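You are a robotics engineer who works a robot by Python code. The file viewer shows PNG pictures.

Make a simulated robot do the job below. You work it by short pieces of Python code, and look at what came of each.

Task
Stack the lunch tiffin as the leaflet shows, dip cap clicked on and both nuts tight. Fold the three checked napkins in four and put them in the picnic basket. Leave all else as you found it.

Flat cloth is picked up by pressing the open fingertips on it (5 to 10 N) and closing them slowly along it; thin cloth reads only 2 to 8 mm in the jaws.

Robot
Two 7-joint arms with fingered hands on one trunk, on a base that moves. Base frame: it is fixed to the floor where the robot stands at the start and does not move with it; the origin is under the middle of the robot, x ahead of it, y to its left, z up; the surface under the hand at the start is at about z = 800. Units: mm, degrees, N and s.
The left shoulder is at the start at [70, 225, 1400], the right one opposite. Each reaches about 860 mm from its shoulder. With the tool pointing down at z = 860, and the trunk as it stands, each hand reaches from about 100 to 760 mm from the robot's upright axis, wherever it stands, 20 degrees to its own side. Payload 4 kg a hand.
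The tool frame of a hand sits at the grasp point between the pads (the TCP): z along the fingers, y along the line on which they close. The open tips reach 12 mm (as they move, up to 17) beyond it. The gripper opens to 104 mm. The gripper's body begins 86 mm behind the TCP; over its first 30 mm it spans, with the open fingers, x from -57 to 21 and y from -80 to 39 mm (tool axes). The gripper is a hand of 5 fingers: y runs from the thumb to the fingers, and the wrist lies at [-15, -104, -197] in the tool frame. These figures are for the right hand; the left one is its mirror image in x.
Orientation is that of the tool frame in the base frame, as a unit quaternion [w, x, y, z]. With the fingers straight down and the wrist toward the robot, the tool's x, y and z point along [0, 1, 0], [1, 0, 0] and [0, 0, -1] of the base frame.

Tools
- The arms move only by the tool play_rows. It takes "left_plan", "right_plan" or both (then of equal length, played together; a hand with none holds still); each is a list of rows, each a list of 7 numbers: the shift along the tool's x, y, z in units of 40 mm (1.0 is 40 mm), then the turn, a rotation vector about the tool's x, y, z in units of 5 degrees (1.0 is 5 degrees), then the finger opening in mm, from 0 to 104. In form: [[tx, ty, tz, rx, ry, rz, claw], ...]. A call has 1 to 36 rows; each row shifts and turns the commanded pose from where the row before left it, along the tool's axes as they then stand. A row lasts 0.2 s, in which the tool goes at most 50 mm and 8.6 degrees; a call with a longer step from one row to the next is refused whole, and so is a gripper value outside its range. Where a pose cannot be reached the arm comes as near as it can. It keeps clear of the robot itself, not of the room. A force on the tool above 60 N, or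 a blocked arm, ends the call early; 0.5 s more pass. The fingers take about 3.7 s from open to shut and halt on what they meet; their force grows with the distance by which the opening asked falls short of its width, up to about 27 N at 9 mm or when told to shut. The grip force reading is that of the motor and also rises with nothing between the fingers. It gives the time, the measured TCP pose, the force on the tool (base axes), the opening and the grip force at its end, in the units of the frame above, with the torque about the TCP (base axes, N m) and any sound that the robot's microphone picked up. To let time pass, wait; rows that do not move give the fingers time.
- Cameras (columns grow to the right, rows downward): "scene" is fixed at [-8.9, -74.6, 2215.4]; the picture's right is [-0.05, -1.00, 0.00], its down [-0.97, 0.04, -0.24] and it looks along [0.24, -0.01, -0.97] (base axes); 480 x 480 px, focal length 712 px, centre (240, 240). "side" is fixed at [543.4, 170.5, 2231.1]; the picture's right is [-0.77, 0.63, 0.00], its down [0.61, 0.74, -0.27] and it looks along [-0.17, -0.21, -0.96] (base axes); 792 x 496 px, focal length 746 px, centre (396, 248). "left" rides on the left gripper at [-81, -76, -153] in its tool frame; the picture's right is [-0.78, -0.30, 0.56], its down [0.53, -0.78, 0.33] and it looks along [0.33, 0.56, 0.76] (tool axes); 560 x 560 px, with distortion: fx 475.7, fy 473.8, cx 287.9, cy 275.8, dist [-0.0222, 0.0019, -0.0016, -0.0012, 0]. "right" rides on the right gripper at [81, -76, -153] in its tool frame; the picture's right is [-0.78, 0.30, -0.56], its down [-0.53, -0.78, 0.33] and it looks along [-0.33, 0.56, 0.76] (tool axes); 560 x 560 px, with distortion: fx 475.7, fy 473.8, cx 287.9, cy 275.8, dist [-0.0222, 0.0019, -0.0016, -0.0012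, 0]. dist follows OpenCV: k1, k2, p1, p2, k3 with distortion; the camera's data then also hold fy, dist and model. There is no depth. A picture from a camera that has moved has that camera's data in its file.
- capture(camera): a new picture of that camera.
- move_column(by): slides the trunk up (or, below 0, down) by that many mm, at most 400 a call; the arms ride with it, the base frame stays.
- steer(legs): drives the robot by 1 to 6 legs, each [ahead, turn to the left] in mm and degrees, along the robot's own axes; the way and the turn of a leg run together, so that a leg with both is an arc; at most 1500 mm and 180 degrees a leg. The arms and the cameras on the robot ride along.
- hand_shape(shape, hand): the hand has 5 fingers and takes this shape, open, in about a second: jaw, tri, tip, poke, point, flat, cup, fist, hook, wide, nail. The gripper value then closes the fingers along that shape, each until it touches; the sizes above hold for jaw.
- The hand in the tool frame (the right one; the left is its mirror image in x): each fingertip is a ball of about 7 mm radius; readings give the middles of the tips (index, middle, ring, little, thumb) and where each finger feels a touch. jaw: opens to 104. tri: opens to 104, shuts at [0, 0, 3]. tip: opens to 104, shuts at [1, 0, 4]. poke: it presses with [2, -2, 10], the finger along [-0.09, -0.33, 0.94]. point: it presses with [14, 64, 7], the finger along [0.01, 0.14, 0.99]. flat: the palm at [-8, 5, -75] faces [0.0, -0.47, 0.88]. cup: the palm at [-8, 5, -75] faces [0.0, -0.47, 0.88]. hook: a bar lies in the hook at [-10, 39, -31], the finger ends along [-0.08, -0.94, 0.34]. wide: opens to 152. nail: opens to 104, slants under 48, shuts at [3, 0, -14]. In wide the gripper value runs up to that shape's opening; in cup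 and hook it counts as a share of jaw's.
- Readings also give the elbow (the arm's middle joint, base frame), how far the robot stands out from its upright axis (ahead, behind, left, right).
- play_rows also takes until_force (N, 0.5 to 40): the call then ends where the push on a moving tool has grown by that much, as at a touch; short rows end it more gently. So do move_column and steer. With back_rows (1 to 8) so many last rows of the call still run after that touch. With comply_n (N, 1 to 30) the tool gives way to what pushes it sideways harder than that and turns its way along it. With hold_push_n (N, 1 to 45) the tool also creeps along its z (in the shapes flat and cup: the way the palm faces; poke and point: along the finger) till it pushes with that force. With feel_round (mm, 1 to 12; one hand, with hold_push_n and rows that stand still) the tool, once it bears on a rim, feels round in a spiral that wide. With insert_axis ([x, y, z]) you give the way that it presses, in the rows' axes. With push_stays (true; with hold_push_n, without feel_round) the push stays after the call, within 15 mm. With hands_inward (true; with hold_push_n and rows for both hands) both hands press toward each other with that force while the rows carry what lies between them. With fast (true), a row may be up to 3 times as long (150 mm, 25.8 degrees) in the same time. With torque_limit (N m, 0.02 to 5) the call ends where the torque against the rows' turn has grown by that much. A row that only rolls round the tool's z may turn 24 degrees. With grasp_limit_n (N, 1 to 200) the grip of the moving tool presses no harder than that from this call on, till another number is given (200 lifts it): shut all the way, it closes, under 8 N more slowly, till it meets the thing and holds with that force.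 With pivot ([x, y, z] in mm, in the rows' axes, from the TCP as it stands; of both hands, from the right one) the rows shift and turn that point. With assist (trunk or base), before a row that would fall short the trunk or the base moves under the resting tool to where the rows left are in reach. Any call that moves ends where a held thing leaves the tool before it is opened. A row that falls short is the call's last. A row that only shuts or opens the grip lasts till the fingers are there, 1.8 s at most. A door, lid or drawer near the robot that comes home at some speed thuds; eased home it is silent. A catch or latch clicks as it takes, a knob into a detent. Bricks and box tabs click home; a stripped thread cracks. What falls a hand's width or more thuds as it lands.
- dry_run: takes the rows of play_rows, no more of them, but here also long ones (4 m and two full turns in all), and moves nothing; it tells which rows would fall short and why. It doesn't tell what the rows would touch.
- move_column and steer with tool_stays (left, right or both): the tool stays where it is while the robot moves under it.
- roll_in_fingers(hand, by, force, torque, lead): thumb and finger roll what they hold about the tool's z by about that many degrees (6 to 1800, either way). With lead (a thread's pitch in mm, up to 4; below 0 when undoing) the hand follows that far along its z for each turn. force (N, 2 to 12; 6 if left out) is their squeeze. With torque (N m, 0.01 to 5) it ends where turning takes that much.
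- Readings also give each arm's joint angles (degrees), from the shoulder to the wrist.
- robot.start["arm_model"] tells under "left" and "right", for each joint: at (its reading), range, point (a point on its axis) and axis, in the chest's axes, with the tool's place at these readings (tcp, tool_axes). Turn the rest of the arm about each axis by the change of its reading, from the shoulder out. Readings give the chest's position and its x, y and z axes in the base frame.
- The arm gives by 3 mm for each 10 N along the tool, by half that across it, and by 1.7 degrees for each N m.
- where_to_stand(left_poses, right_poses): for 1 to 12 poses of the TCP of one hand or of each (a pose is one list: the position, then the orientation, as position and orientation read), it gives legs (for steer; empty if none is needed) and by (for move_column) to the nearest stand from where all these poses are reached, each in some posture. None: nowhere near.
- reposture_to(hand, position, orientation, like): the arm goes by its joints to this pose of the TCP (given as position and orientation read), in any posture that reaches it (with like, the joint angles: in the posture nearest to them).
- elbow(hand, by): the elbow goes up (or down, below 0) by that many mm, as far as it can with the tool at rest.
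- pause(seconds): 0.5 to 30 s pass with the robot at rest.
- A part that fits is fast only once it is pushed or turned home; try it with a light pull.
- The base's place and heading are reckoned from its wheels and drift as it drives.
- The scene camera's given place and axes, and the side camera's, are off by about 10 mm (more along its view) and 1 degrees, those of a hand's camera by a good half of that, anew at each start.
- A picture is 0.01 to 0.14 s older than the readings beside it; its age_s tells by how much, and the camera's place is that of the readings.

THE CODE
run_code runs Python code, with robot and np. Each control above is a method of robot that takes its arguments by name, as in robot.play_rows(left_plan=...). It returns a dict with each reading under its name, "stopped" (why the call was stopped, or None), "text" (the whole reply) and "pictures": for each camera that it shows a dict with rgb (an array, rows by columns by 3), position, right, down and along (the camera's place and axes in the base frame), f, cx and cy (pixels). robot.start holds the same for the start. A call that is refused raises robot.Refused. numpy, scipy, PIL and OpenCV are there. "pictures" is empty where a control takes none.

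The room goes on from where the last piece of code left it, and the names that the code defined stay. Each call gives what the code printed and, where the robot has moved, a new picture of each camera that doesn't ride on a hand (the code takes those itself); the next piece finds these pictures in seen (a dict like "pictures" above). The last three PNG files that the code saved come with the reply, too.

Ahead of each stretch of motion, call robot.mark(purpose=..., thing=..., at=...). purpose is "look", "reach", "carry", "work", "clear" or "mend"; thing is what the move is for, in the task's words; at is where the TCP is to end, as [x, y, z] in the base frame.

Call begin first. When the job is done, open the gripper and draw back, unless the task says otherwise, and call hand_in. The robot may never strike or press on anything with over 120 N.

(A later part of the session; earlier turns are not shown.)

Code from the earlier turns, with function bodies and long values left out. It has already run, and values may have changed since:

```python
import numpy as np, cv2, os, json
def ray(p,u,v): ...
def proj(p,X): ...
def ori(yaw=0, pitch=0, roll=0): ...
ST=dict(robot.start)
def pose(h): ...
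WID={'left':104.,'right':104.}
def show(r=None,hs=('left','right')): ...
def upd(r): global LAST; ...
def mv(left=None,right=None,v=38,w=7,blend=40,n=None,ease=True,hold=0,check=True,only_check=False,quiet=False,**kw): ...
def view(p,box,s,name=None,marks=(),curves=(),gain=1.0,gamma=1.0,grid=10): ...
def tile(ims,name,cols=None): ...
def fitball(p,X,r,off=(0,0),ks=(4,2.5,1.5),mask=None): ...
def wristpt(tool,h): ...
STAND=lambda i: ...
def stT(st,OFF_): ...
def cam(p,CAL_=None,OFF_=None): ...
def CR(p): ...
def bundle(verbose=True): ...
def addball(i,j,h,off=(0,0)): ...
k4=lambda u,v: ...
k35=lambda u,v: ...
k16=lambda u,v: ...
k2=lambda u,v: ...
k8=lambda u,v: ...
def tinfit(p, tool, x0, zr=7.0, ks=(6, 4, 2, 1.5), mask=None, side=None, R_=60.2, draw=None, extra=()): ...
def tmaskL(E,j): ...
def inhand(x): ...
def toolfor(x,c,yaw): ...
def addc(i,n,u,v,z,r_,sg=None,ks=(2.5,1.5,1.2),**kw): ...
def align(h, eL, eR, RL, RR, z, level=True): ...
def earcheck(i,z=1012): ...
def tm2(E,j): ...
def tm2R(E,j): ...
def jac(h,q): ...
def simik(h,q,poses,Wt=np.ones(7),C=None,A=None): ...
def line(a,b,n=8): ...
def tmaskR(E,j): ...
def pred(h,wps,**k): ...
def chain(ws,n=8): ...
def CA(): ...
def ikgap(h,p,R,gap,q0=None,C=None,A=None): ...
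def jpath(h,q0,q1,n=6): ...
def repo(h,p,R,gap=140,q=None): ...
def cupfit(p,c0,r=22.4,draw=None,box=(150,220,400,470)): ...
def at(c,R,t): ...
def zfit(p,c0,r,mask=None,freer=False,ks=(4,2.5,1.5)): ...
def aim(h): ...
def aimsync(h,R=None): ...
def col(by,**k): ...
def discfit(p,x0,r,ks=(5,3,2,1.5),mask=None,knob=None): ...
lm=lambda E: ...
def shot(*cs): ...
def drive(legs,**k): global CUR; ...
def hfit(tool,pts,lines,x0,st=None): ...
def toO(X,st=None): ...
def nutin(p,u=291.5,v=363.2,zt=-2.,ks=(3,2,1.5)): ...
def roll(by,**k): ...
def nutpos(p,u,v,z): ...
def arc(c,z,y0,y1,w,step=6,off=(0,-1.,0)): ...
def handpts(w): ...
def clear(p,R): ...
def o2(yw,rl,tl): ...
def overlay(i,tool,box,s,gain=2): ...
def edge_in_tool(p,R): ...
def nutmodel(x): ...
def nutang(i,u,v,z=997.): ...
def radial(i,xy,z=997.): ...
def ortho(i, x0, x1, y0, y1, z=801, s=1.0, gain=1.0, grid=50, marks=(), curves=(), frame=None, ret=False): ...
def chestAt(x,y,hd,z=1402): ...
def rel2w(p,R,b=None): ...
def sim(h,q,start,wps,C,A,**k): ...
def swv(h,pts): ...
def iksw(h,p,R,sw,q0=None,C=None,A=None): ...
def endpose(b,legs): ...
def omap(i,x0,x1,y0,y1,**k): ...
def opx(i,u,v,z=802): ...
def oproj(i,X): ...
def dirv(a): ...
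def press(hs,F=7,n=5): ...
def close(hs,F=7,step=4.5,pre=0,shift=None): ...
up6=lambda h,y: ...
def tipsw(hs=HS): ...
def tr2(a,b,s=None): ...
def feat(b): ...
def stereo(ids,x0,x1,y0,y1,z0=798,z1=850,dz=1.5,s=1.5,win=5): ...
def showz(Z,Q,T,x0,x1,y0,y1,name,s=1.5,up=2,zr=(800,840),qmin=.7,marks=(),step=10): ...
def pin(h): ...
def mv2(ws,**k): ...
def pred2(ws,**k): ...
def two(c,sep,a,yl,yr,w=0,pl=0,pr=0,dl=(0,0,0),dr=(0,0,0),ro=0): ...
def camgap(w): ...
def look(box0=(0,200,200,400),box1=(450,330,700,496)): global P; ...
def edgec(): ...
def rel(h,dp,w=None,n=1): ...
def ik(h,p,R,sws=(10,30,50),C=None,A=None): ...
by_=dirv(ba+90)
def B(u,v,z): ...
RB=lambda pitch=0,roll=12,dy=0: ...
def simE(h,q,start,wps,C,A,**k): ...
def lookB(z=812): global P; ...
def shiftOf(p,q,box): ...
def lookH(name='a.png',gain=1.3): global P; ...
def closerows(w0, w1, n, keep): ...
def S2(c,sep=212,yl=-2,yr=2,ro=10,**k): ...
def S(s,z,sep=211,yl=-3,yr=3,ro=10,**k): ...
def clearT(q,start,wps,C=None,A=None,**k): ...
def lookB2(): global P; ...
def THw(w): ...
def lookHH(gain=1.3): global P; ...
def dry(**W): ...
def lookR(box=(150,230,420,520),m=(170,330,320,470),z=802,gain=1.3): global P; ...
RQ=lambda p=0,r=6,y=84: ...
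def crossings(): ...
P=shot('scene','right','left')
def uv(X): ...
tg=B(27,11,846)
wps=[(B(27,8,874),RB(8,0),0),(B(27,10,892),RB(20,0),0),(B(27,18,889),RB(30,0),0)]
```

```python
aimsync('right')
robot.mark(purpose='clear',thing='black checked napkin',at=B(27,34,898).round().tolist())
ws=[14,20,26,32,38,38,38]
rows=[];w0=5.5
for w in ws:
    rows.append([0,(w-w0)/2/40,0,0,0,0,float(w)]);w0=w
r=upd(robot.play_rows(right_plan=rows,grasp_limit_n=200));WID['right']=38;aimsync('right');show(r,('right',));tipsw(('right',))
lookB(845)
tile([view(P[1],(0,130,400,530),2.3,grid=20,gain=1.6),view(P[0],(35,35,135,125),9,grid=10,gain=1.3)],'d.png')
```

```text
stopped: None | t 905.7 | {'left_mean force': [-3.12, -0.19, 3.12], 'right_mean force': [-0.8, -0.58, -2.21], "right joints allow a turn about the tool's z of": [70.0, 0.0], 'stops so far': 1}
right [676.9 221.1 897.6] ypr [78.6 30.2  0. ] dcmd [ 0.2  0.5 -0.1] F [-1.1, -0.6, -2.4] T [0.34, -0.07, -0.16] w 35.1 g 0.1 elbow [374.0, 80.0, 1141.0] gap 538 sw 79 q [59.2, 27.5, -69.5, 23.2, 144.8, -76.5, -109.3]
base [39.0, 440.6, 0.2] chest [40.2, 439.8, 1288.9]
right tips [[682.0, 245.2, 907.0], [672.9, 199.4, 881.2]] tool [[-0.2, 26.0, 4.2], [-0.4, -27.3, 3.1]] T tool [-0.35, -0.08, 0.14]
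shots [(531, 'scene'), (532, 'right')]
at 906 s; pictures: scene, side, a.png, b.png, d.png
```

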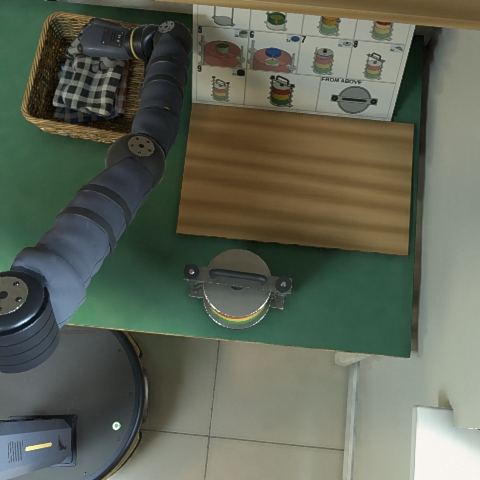

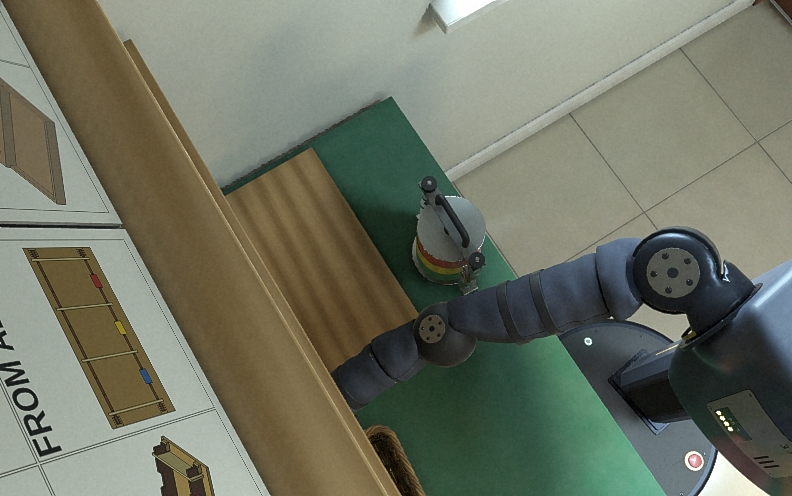

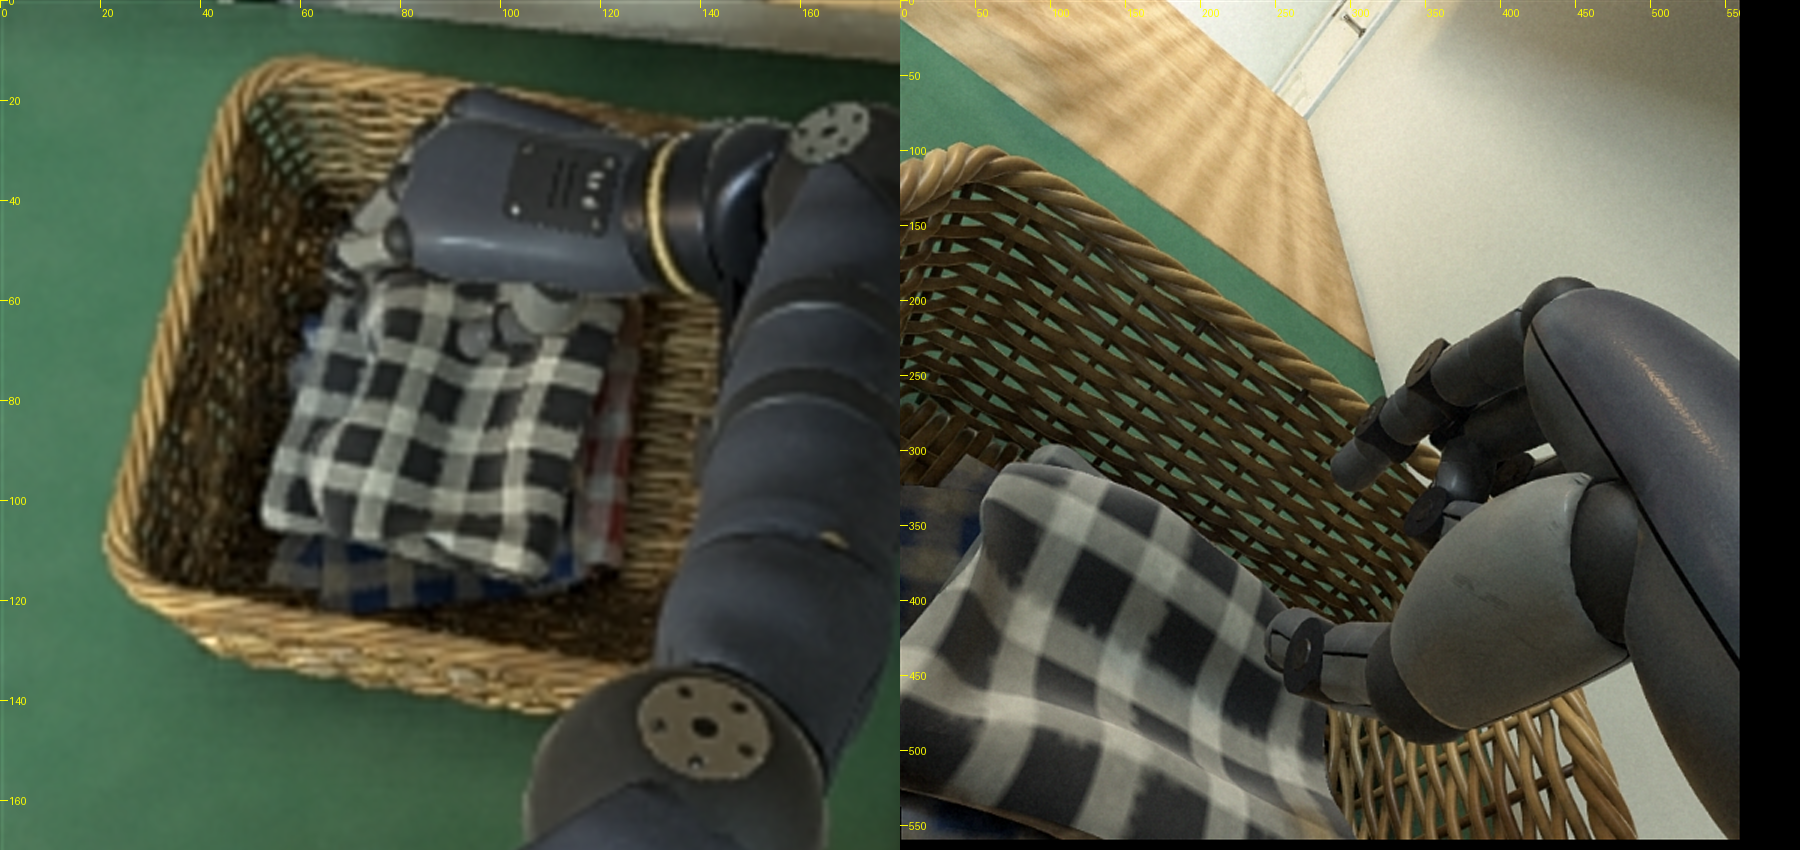

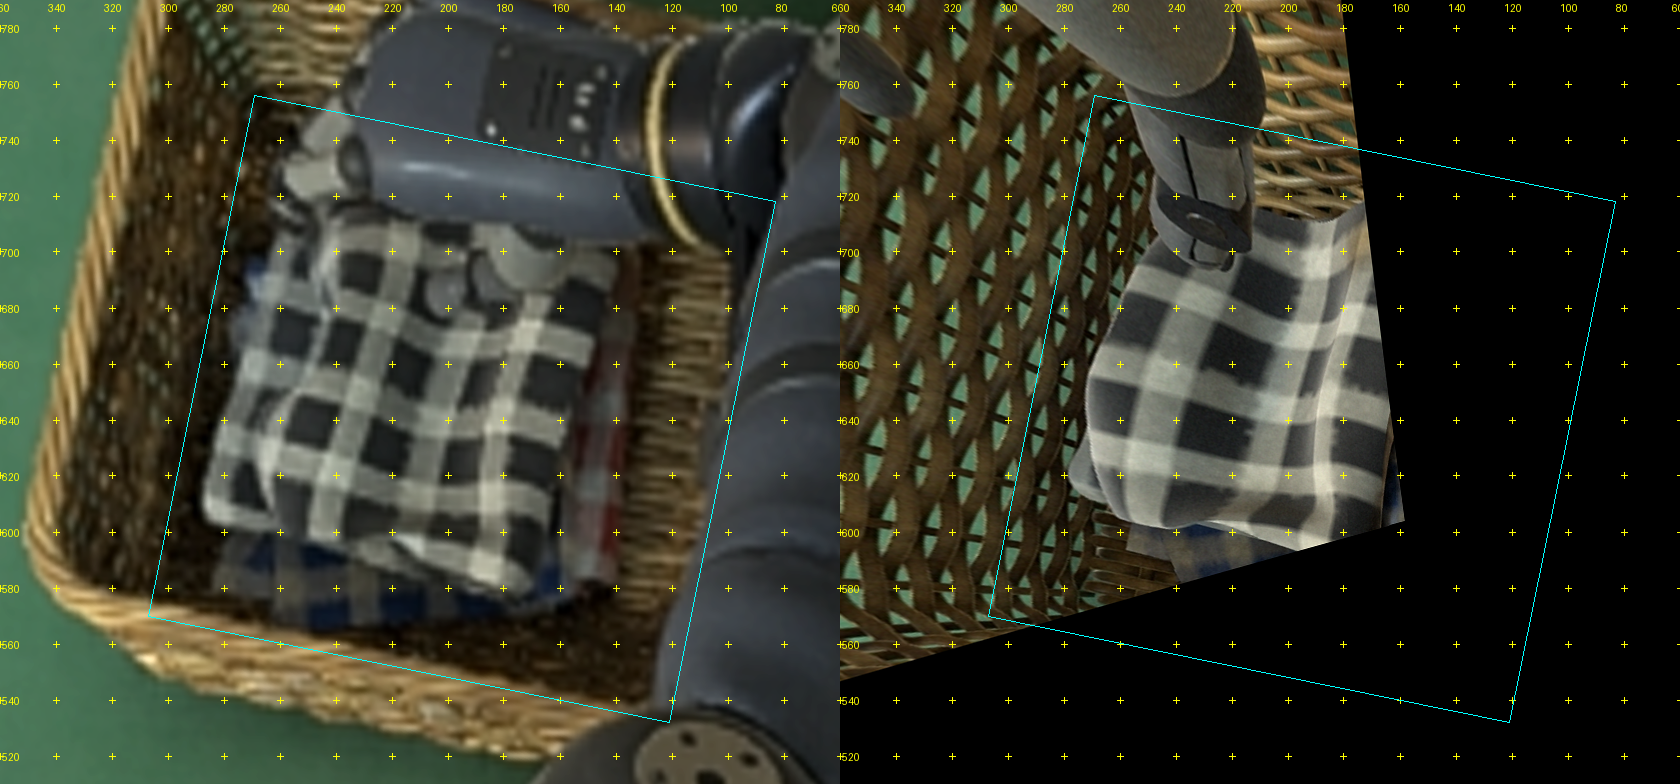

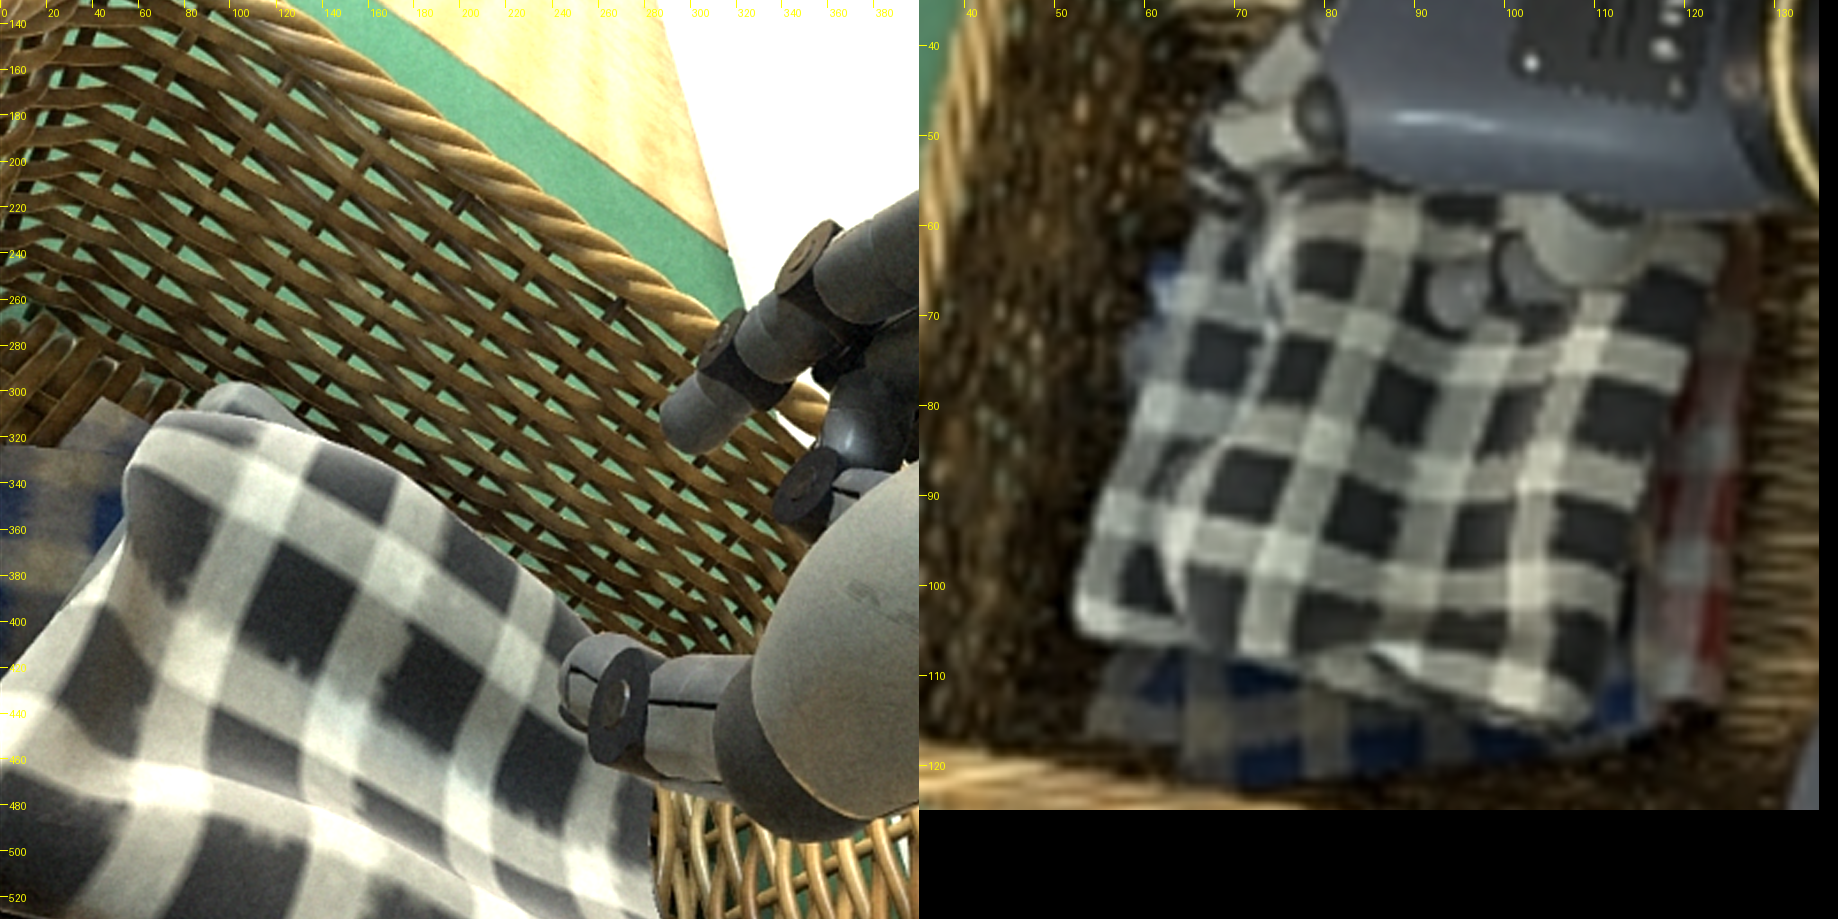

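```python
s=[531,532]
for nm,a,b in [('78 a',(76,97),(115,342)),('78 b',(80,84),(168,372)),('78 c',(85,72),(225,418)),('67 a',(89,100),(85,420)),('67 b',(93,88),(140,450)),('67 c',(97,75),(205,495)),('56 a',(103,101),(70,470)),('56 b',(104,88),(145,495))]:
    X,res=tr2(a,b,s);print(nm,uv(X),res)
Z,Q,T=stereo(s,570,740,140,300,z0=820,z1=895,dz=1.5,s=1.5,win=5)
showz(Z,Q,T,570,740,140,300,'c.png',zr=(825,885),up=3,qmin=.6)
```

```text
78 a [-33.8, 35.6, 857.3] [2.8, 2.8]
78 b [-8.8, 31.2, 862.5] [0.7, 0.7]
78 c [21.5, 27.7, 858.9] [1.5, 1.5]
67 a [-26.9, 14.7, 834.8] [2.5, 2.5]
67 b [-3.1, 9.7, 840.7] [1.1, 1.1]
67 c [30.5, 8.9, 834.8] [2.0, 2.0]
56 a [-28.7, -17.2, 848.4] [3.8, 3.8]
56 b [-2.9, -15.8, 852.6] [2.6, 2.6]
at 906 s; pictures: c.png
```

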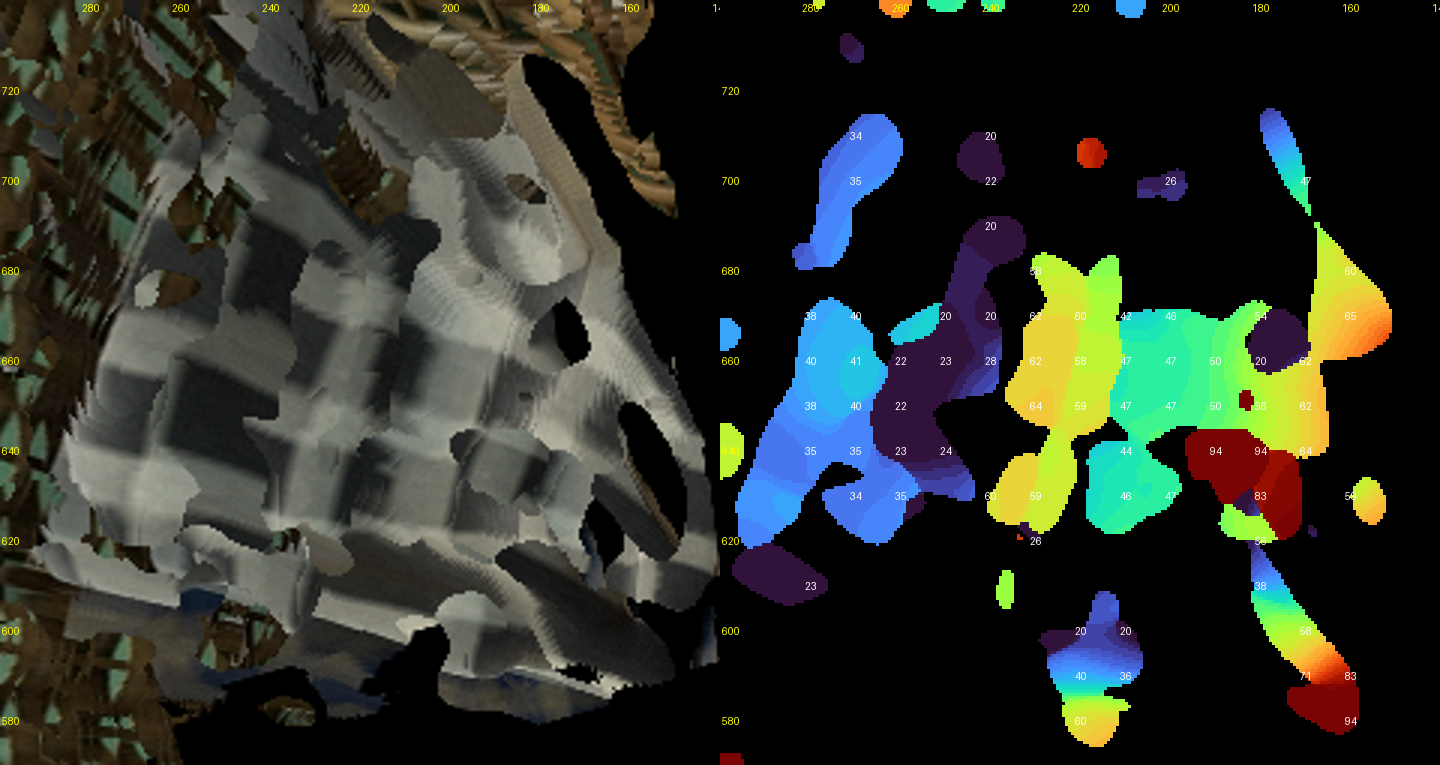

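```python
for px in [(64,104),(62.5,97),(65,88),(68,84),(71,80),(73,75),(73.5,70),(72.5,63)]: print(px,uv(opx(531,*px,853)))
for px in [(53,103),(57,88),(61,74),(66,58)]: print('tail',px,uv(opx(531,*px,834)))
tile([view(P[0],(48,52,100,112),16,grid=10,gain=1.3),view(P[1],(20,270,300,500),3.2,grid=20,gain=1.8)],'d.png')
```

```text
(64, 104) [-54.0, 56.7, 853.0]
(62.5, 97) [-39.5, 63.0, 853.0]
(65, 88) [-19.2, 62.4, 853.0]
(68, 84) [-9.5, 58.3, 853.0]
(71, 80) [0.2, 54.1, 853.0]
(73, 75) [11.8, 52.5, 853.0]
(73.5, 70) [23.0, 53.9, 853.0]
(72.5, 63) [38.1, 59.4, 853.0]
tail (53, 103) [-48.1, 85.8, 834.0]
tail (57, 88) [-13.9, 85.1, 834.0]
tail (61, 74) [18.4, 83.9, 834.0]
tail (66, 58) [55.9, 81.6, 834.0]
at 906 s; pictures: d.png
```

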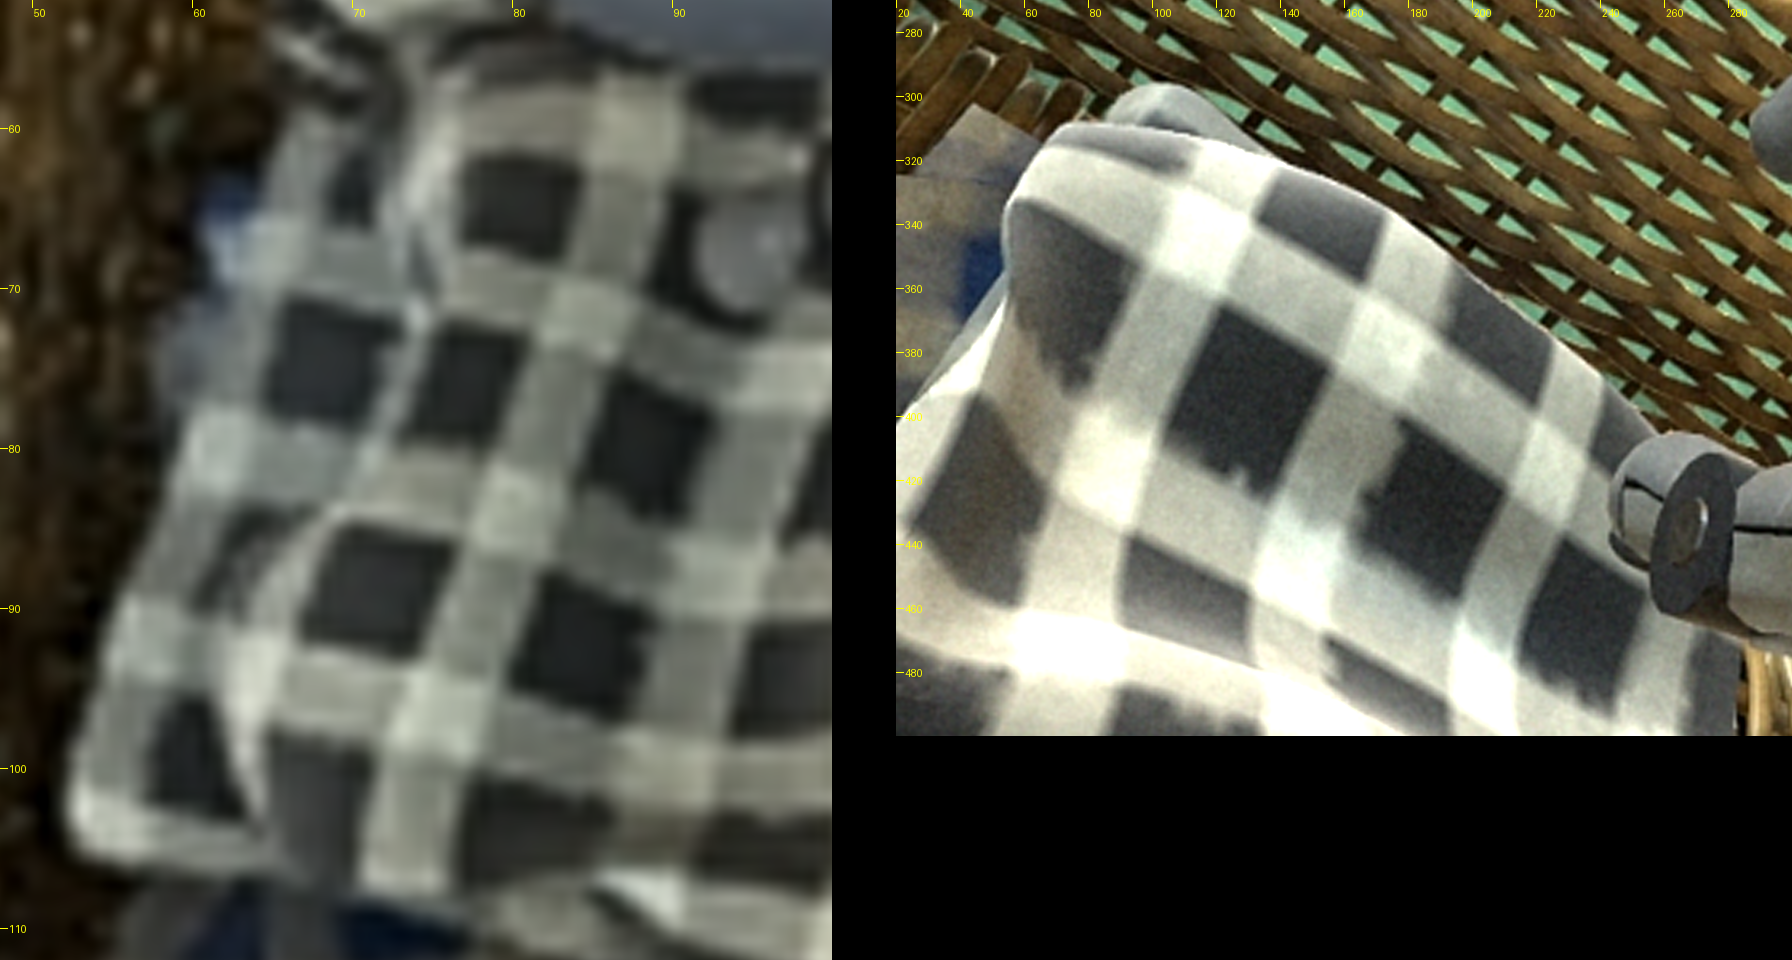

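```python
c0=P[1]
def fakecam(p,R):
    tp,tR=pose('right');c=dict(c0);M=R@tR.T
    c['position']=p+M@(np.array(c0['position'])-tp)
    for k in('right','down','along'): c[k]=M@np.array(c0[k])
    return c
pts=np.array([B(-50,58,845),B(5,55,845),B(62,58,845),B(-50,85,835),B(62,82,835),B(-50,-38,850),B(62,-38,850)])
for p,y,pt in [((575,330,985),0,0),((560,360,985),-10,0),((560,370,985),-15,-8),((570,380,980),-25,-5),((540,350,980),-5,0)]:
    c=fakecam(np.array(p,float),ori(y,pt,0));print(p,y,pt,'cam',uv(c['position']),np.round(proj(c,pts)).astype(int).tolist())
aimsync('right')
wps=[(B(20,45,950),RB(12,0,-8),38),(np.array([625,300,1000.]),ori(35,0,0),38),(np.array([560,365,985.]),ori(-12,-4,0),38)]
mv(right=wps,v=30,w=8,blend=30,only_check=True)
```

```text
(575, 330, 985) 0 0 cam [-186.1, 182.8, 1137.9] [[266, 408], [303, 352], [329, 299], [232, 386], [302, 284], [362, 486], [406, 370]]
(560, 360, 985) -10 0 cam [-194.2, 224.1, 1137.9] [[301, 381], [324, 324], [339, 270], [266, 366], [312, 258], [394, 437], [417, 325]]
(560, 370, 985) -15 -8 cam [-167.0, 239.2, 1147.1] [[324, 348], [346, 289], [362, 231], [290, 334], [334, 220], [416, 396], [441, 282]]
(570, 380, 980) -25 -5 cam [-152.0, 260.3, 1139.0] [[325, 344], [336, 281], [341, 220], [289, 336], [312, 213], [419, 373], [424, 257]]
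(540, 350, 980) -5 0 cam [-218.4, 203.2, 1132.9] [[302, 363], [329, 311], [348, 261], [269, 345], [322, 248], [393, 430], [423, 323]]
15 rows every row is in reach
right fingertips at the last pose, as now bent (base frame): [[585.0, 359.0, 979.0], [557.0, 356.0, 1032.0], [552.0, 341.0, 1040.0], [549.0, 330.0, 1047.0], [533.0, 370.0, 983.0]]
at 906 s; pictures: scene, side
```

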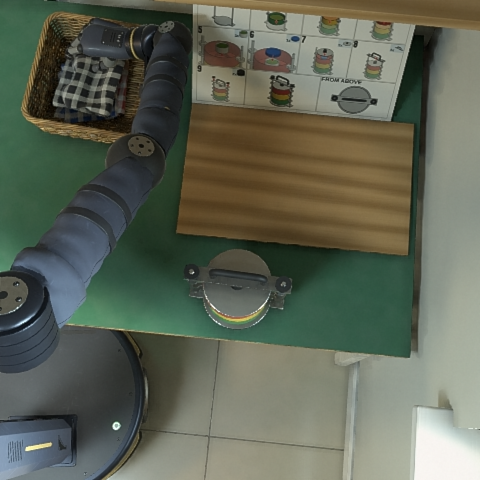

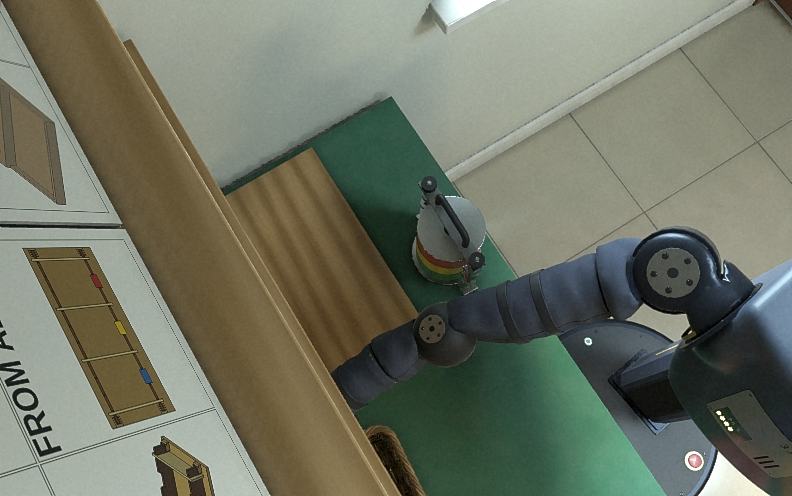

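```python
tp,tR=pose('right')
def inplane(px,x):
    o,r=ray(P[1],*px);o=tR.T@(o-tp);r=tR.T@r;return (o+r*(x-o[0])/r[0]).round(1)
for nm,px,x in [('tip',(302,313),0),('DIP cap',(312,282),8),('PIP cap',(352,243),11),('MCP',(440,200),14),('mid PIP',(345,342),-5)]: print(nm,inplane(px,x))
print('blue near corners',uv(opx(528,153,152,820)),uv(opx(528,102,172,828)))
# left wall: rim inner edge and floor edge from the scene picture
for px,z in [((36.5,70),905),((33,88),905),((41,50),905)]: print('rim in',uv(opx(531,*px,z)))
```

```text
tip [ 0.  25.7  3.9]
DIP cap [  8.   31.2 -11. ]
PIP cap [ 11.   36.8 -37. ]
MCP [ 14.   28.  -81.4]
mid PIP [ -5.    6.1 -25.8]
blue near corners [-61.5, 82.5, 820.0] [-72.4, 49.7, 828.0]
rim in [-13.0, 109.2, 905.0]
rim in [-51.8, 107.1, 905.0]
rim in [31.0, 110.3, 905.0]
at 906 s; pictures: none, as the robot has not moved
```

```python
for a,b in [((53.5,116),(153,152)),((64.5,122.5),(102,172))]: print(uv(tr2(a,b,[527,528])[0]))
aimsync('right')
R1=RB(-14,2);MID=np.array([0,-.6,3.6])
g=at(B(-2,45,857.5),R1,MID)
wps=[(at(B(4,43,884),RB(2,2),MID),RB(2,2),36),(at(B(-2,45,870),R1,MID),R1,35),(g,R1,35)]
mv(right=wps,v=12,w=7,blend=8,only_check=True)
robot.mark(purpose='mend',thing='black checked napkin',at=g.round().tolist())
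r=mv(right=wps,v=12,w=7,blend=8,hold=2);tipsw(('right',))
tp,tR=pose('right');print([uv(tp+tR@np.array(ST['right_fingertips'][k])) for k in(0,4)])
lookB(850)
tile([view(P[1],(100,170,480,550),2.4,grid=20,gain=1.6),view(P[0],(35,35,135,125),9,grid=10,gain=1.3)],'d.png')
```

```text
[-64.1, 88.6, 810.1]
[-75.4, 62.5, 808.6]
9 rows every row is in reach
right fingertips at the last pose, as now bent (base frame): [[656.0, 265.0, 850.0], [660.0, 247.0, 907.0], [675.0, 243.0, 916.0], [686.0, 241.0, 924.0], [646.0, 215.0, 864.0]]
stopped: None | t 908.0 | {'left_mean force': [-2.87, -0.44, 2.69], 'right_mean force': [1.44, 1.69, 0.01], "right joints allow a turn about the tool's z of": [180.0, -30.0], 'stops so far': 1}
right [651.3 241.1 860.1] ypr [ 78.5 -13.8   2.1] dcmd [ 0.1  0.2 -0.7] F [1.6, 1.8, 0.1] T [-0.3, 0.27, 0.07] w 35.1 g 0.0 elbow [386.0, 61.0, 1191.0] gap 521 sw 95 q [70.7, 31.3, -94.7, 58.6, 103.2, -53.5, -59.3]
base [39.0, 440.6, 0.2] chest [40.1, 439.8, 1288.8]
right tips [[655.1, 263.9, 850.5], [646.2, 215.7, 863.4]] tool [[1.2, 24.7, 3.8], [-0.2, -25.9, 3.0]] T tool [0.35, 0.18, -0.13]
[[-2.9, 69.7, 850.5], [-2.0, 20.8, 863.4]]
shots [(533, 'scene'), (534, 'right')]
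at 908 s; pictures: scene, side, a.png, b.png, d.png
```

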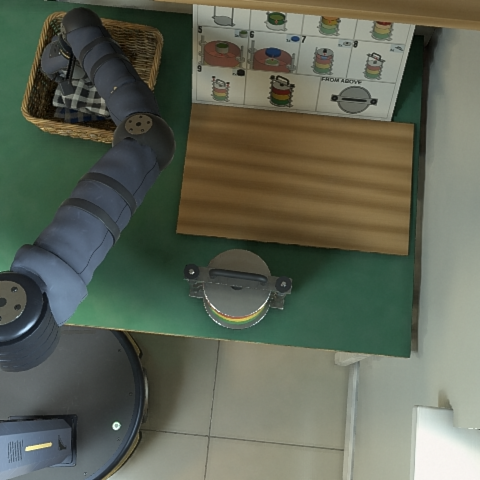

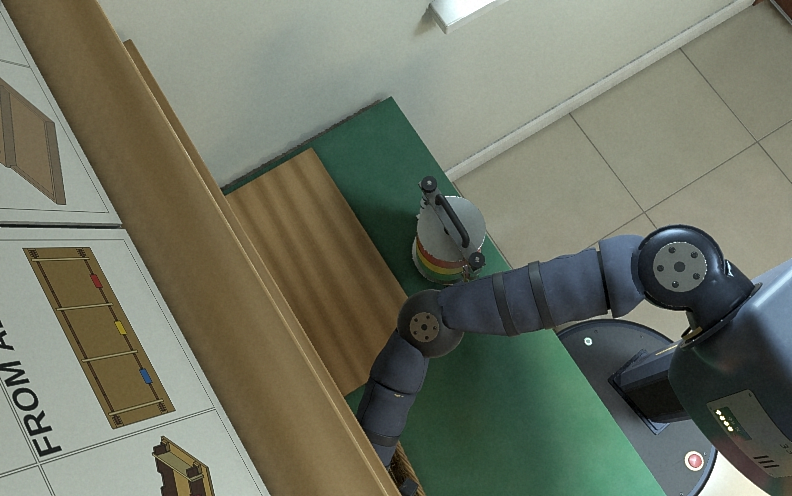

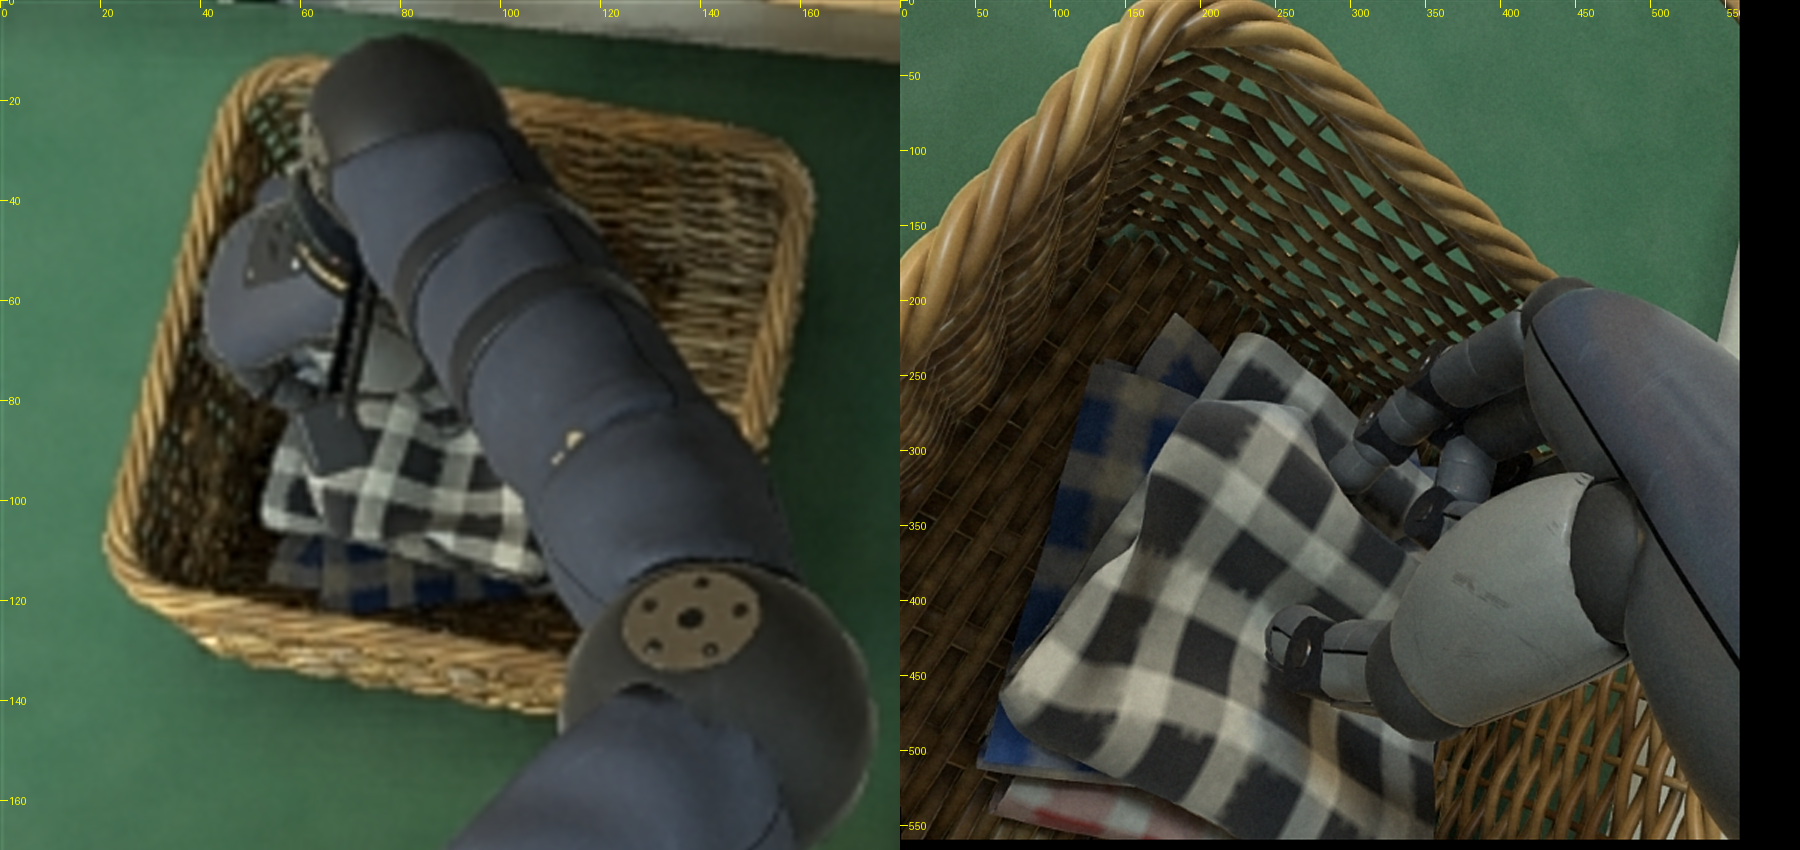

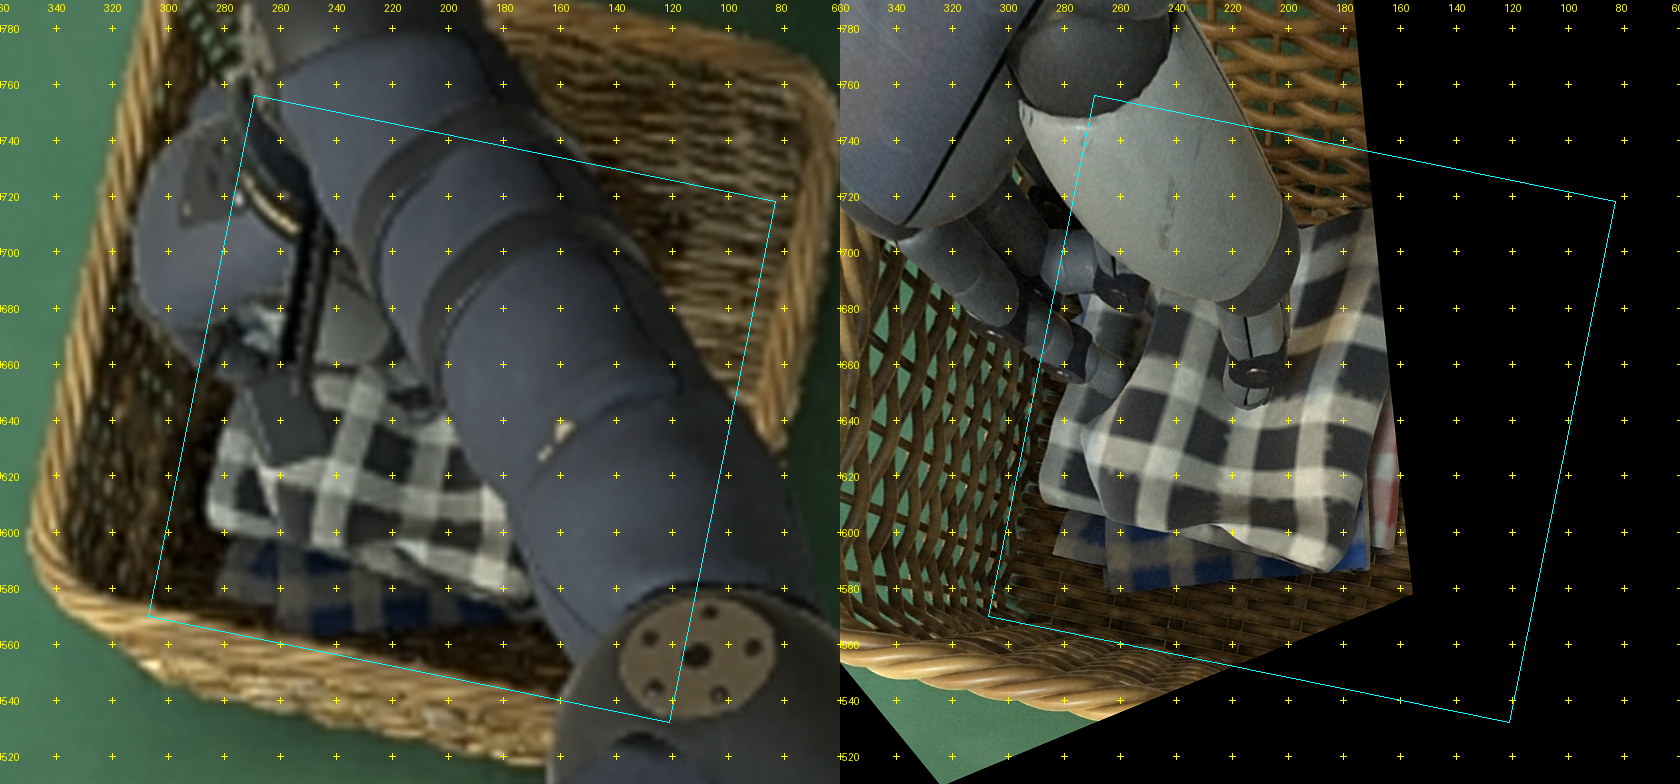

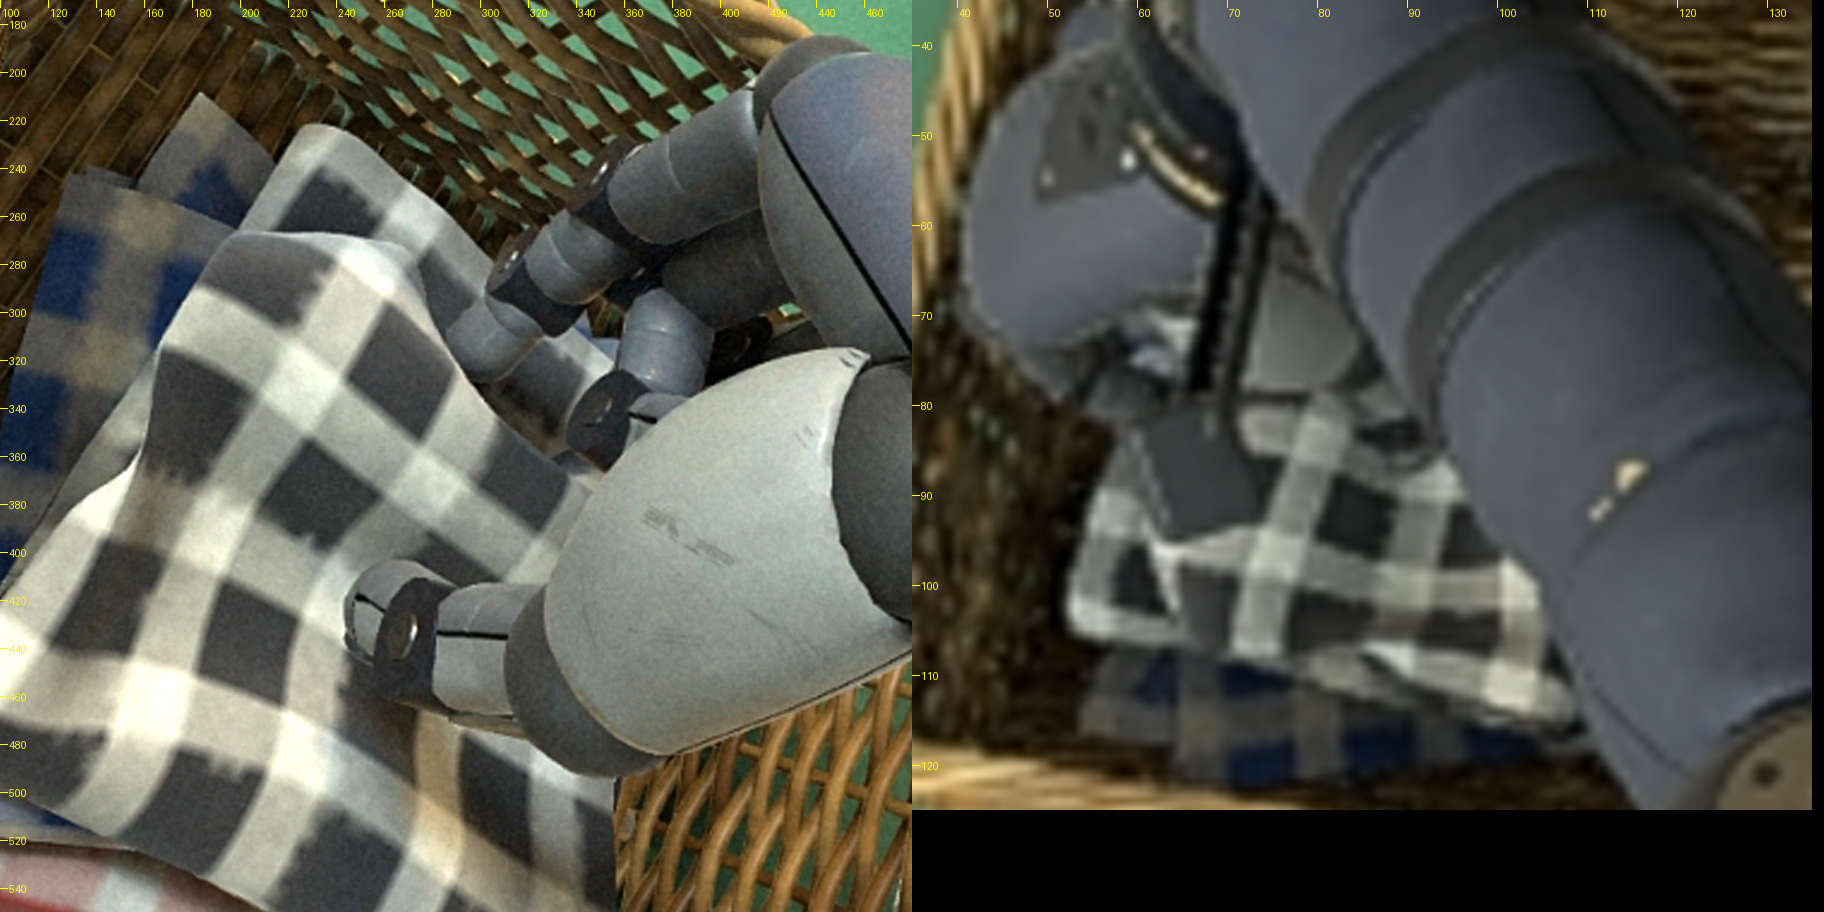

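```python
for nm,a,b in [('78a',(115,342),(222,323)),('78b',(168,372),(272,370)),('67a',(85,420),(177,402)),('67b',(140,450),(235,420)),('56a',(70,470),(160,462)),('56b',(145,495),(228,490))]:
    X,res=tr2(a,b,[532,534]);print(nm,uv(X),res)
Z,Q,T=stereo([532,534],590,710,160,290,z0=830,z1=885,dz=1,s=2,win=4)
showz(Z,Q,T,590,710,160,290,'c.png',s=2,zr=(835,880),up=3,qmin=.7,marks=[B(-2.9,69.7,0),B(-2,20.8,0)])
```

```text
78a [-30.2, 47.5, 848.1] [0.9, 0.9]
78b [-5.1, 40.6, 854.5] [0.0, 0.0]
67a [-26.5, 13.5, 837.7] [1.4, 1.4]
67b [1.6, 18.3, 831.0] [0.0, 0.0]
56a [-23.3, -8.9, 840.3] [0.2, 0.2]
56b [5.2, -7.5, 843.2] [1.4, 1.4]
at 908 s; pictures: c.png
```

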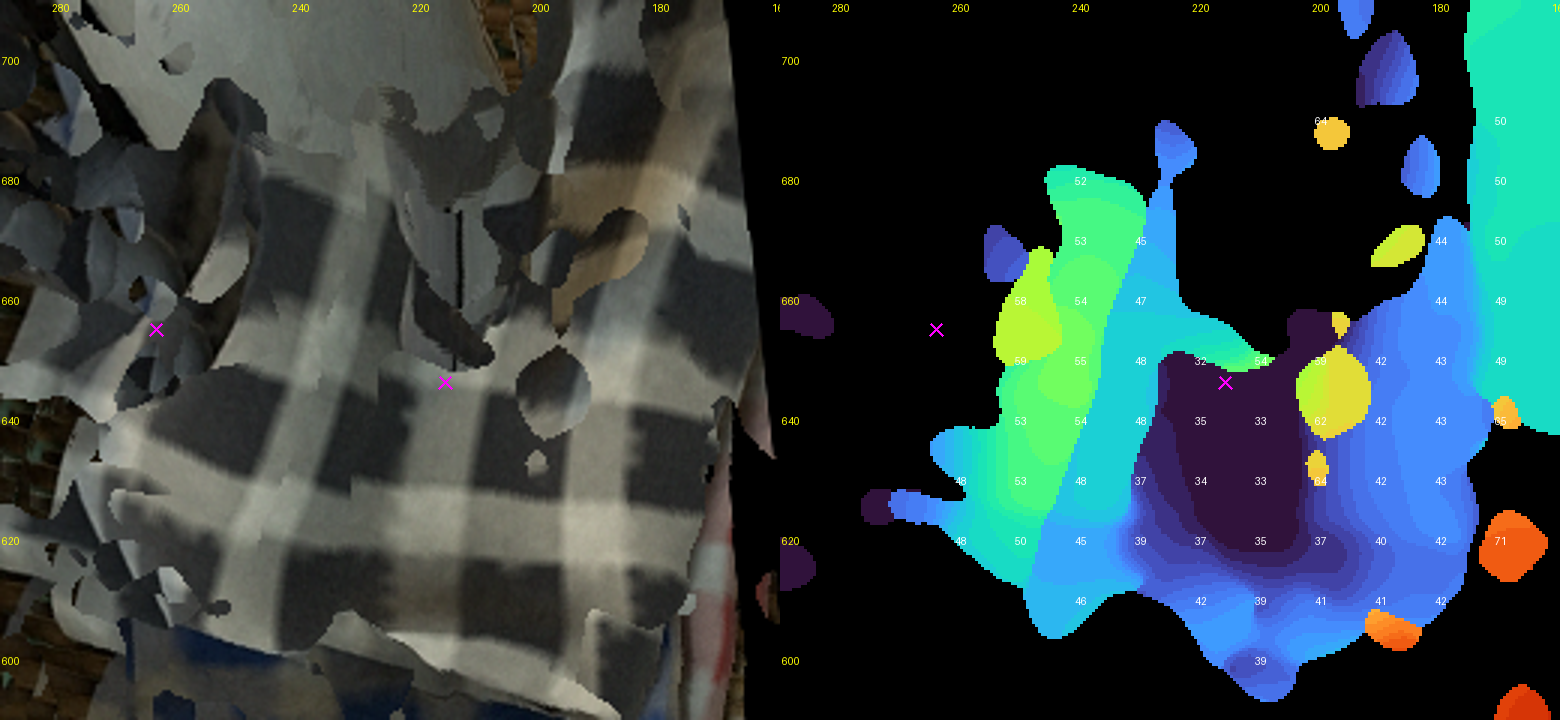

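```python
aimsync('right')
tp,tR=pose('right')
robot.mark(purpose='mend',thing='black checked napkin',at=(tp+[0,2,-6]).round().tolist())
def wrow(dp,w): v=tR.T@np.array(dp,float)/40;return [float(v[0]),float(v[1]),float(v[2]),0,0,0,float(w)]
rows=[wrow([0,0,-3.2],35),wrow([0,0,-3.2],35)]+[wrow(by_*.3,w) for w in (30,25,20,15,10,5,0)]+[wrow([0,0,0],0)]*3
r=upd(robot.play_rows(right_plan=rows,grasp_limit_n=8));WID['right']=0;aimsync('right');show(r,('right',));tipsw(('right',))
tp,tR=pose('right');print([uv(tp+tR@np.array(ST['right_fingertips'][k])) for k in(0,4)])
P=shot('scene','right')
tile([view(P[1],(100,170,480,550),2.4,grid=20,gain=1.6),view(P[0],(35,35,135,125),9,grid=10,gain=1.3)],'d.png')
```

```text
stopped: None | t 911.9 | {'left_mean force': [-2.85, -0.45, 2.7], 'right_mean force': [2.26, 1.5, 0.45], "right joints allow a turn about the tool's z of": [180.0, -30.0], 'stops so far': 1}
right [652.  243.2 854.3] ypr [ 78.4 -13.7   2.1] dcmd [ 0.1 -0.5  0.2] F [2.2, 1.5, 0.4] T [-0.25, 0.33, 0.08] w 10.8 g 7.9 elbow [387.0, 65.0, 1187.0] gap 525 sw 95 q [70.0, 30.5, -94.4, 57.5, 103.1, -53.2, -59.8]
base [39.0, 440.6, 0.2] chest [40.1, 439.7, 1288.8]
right tips [[652.0, 250.4, 850.6], [649.2, 236.2, 854.4]] tool [[1.6, 7.7, 1.9], [1.3, -7.2, 1.6]] T tool [0.31, 0.24, -0.15]
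[[-3.2, 55.9, 850.6], [-3.1, 41.5, 854.4]]
shots [(535, 'scene'), (536, 'right')]
at 912 s; pictures: scene, side, d.png
```

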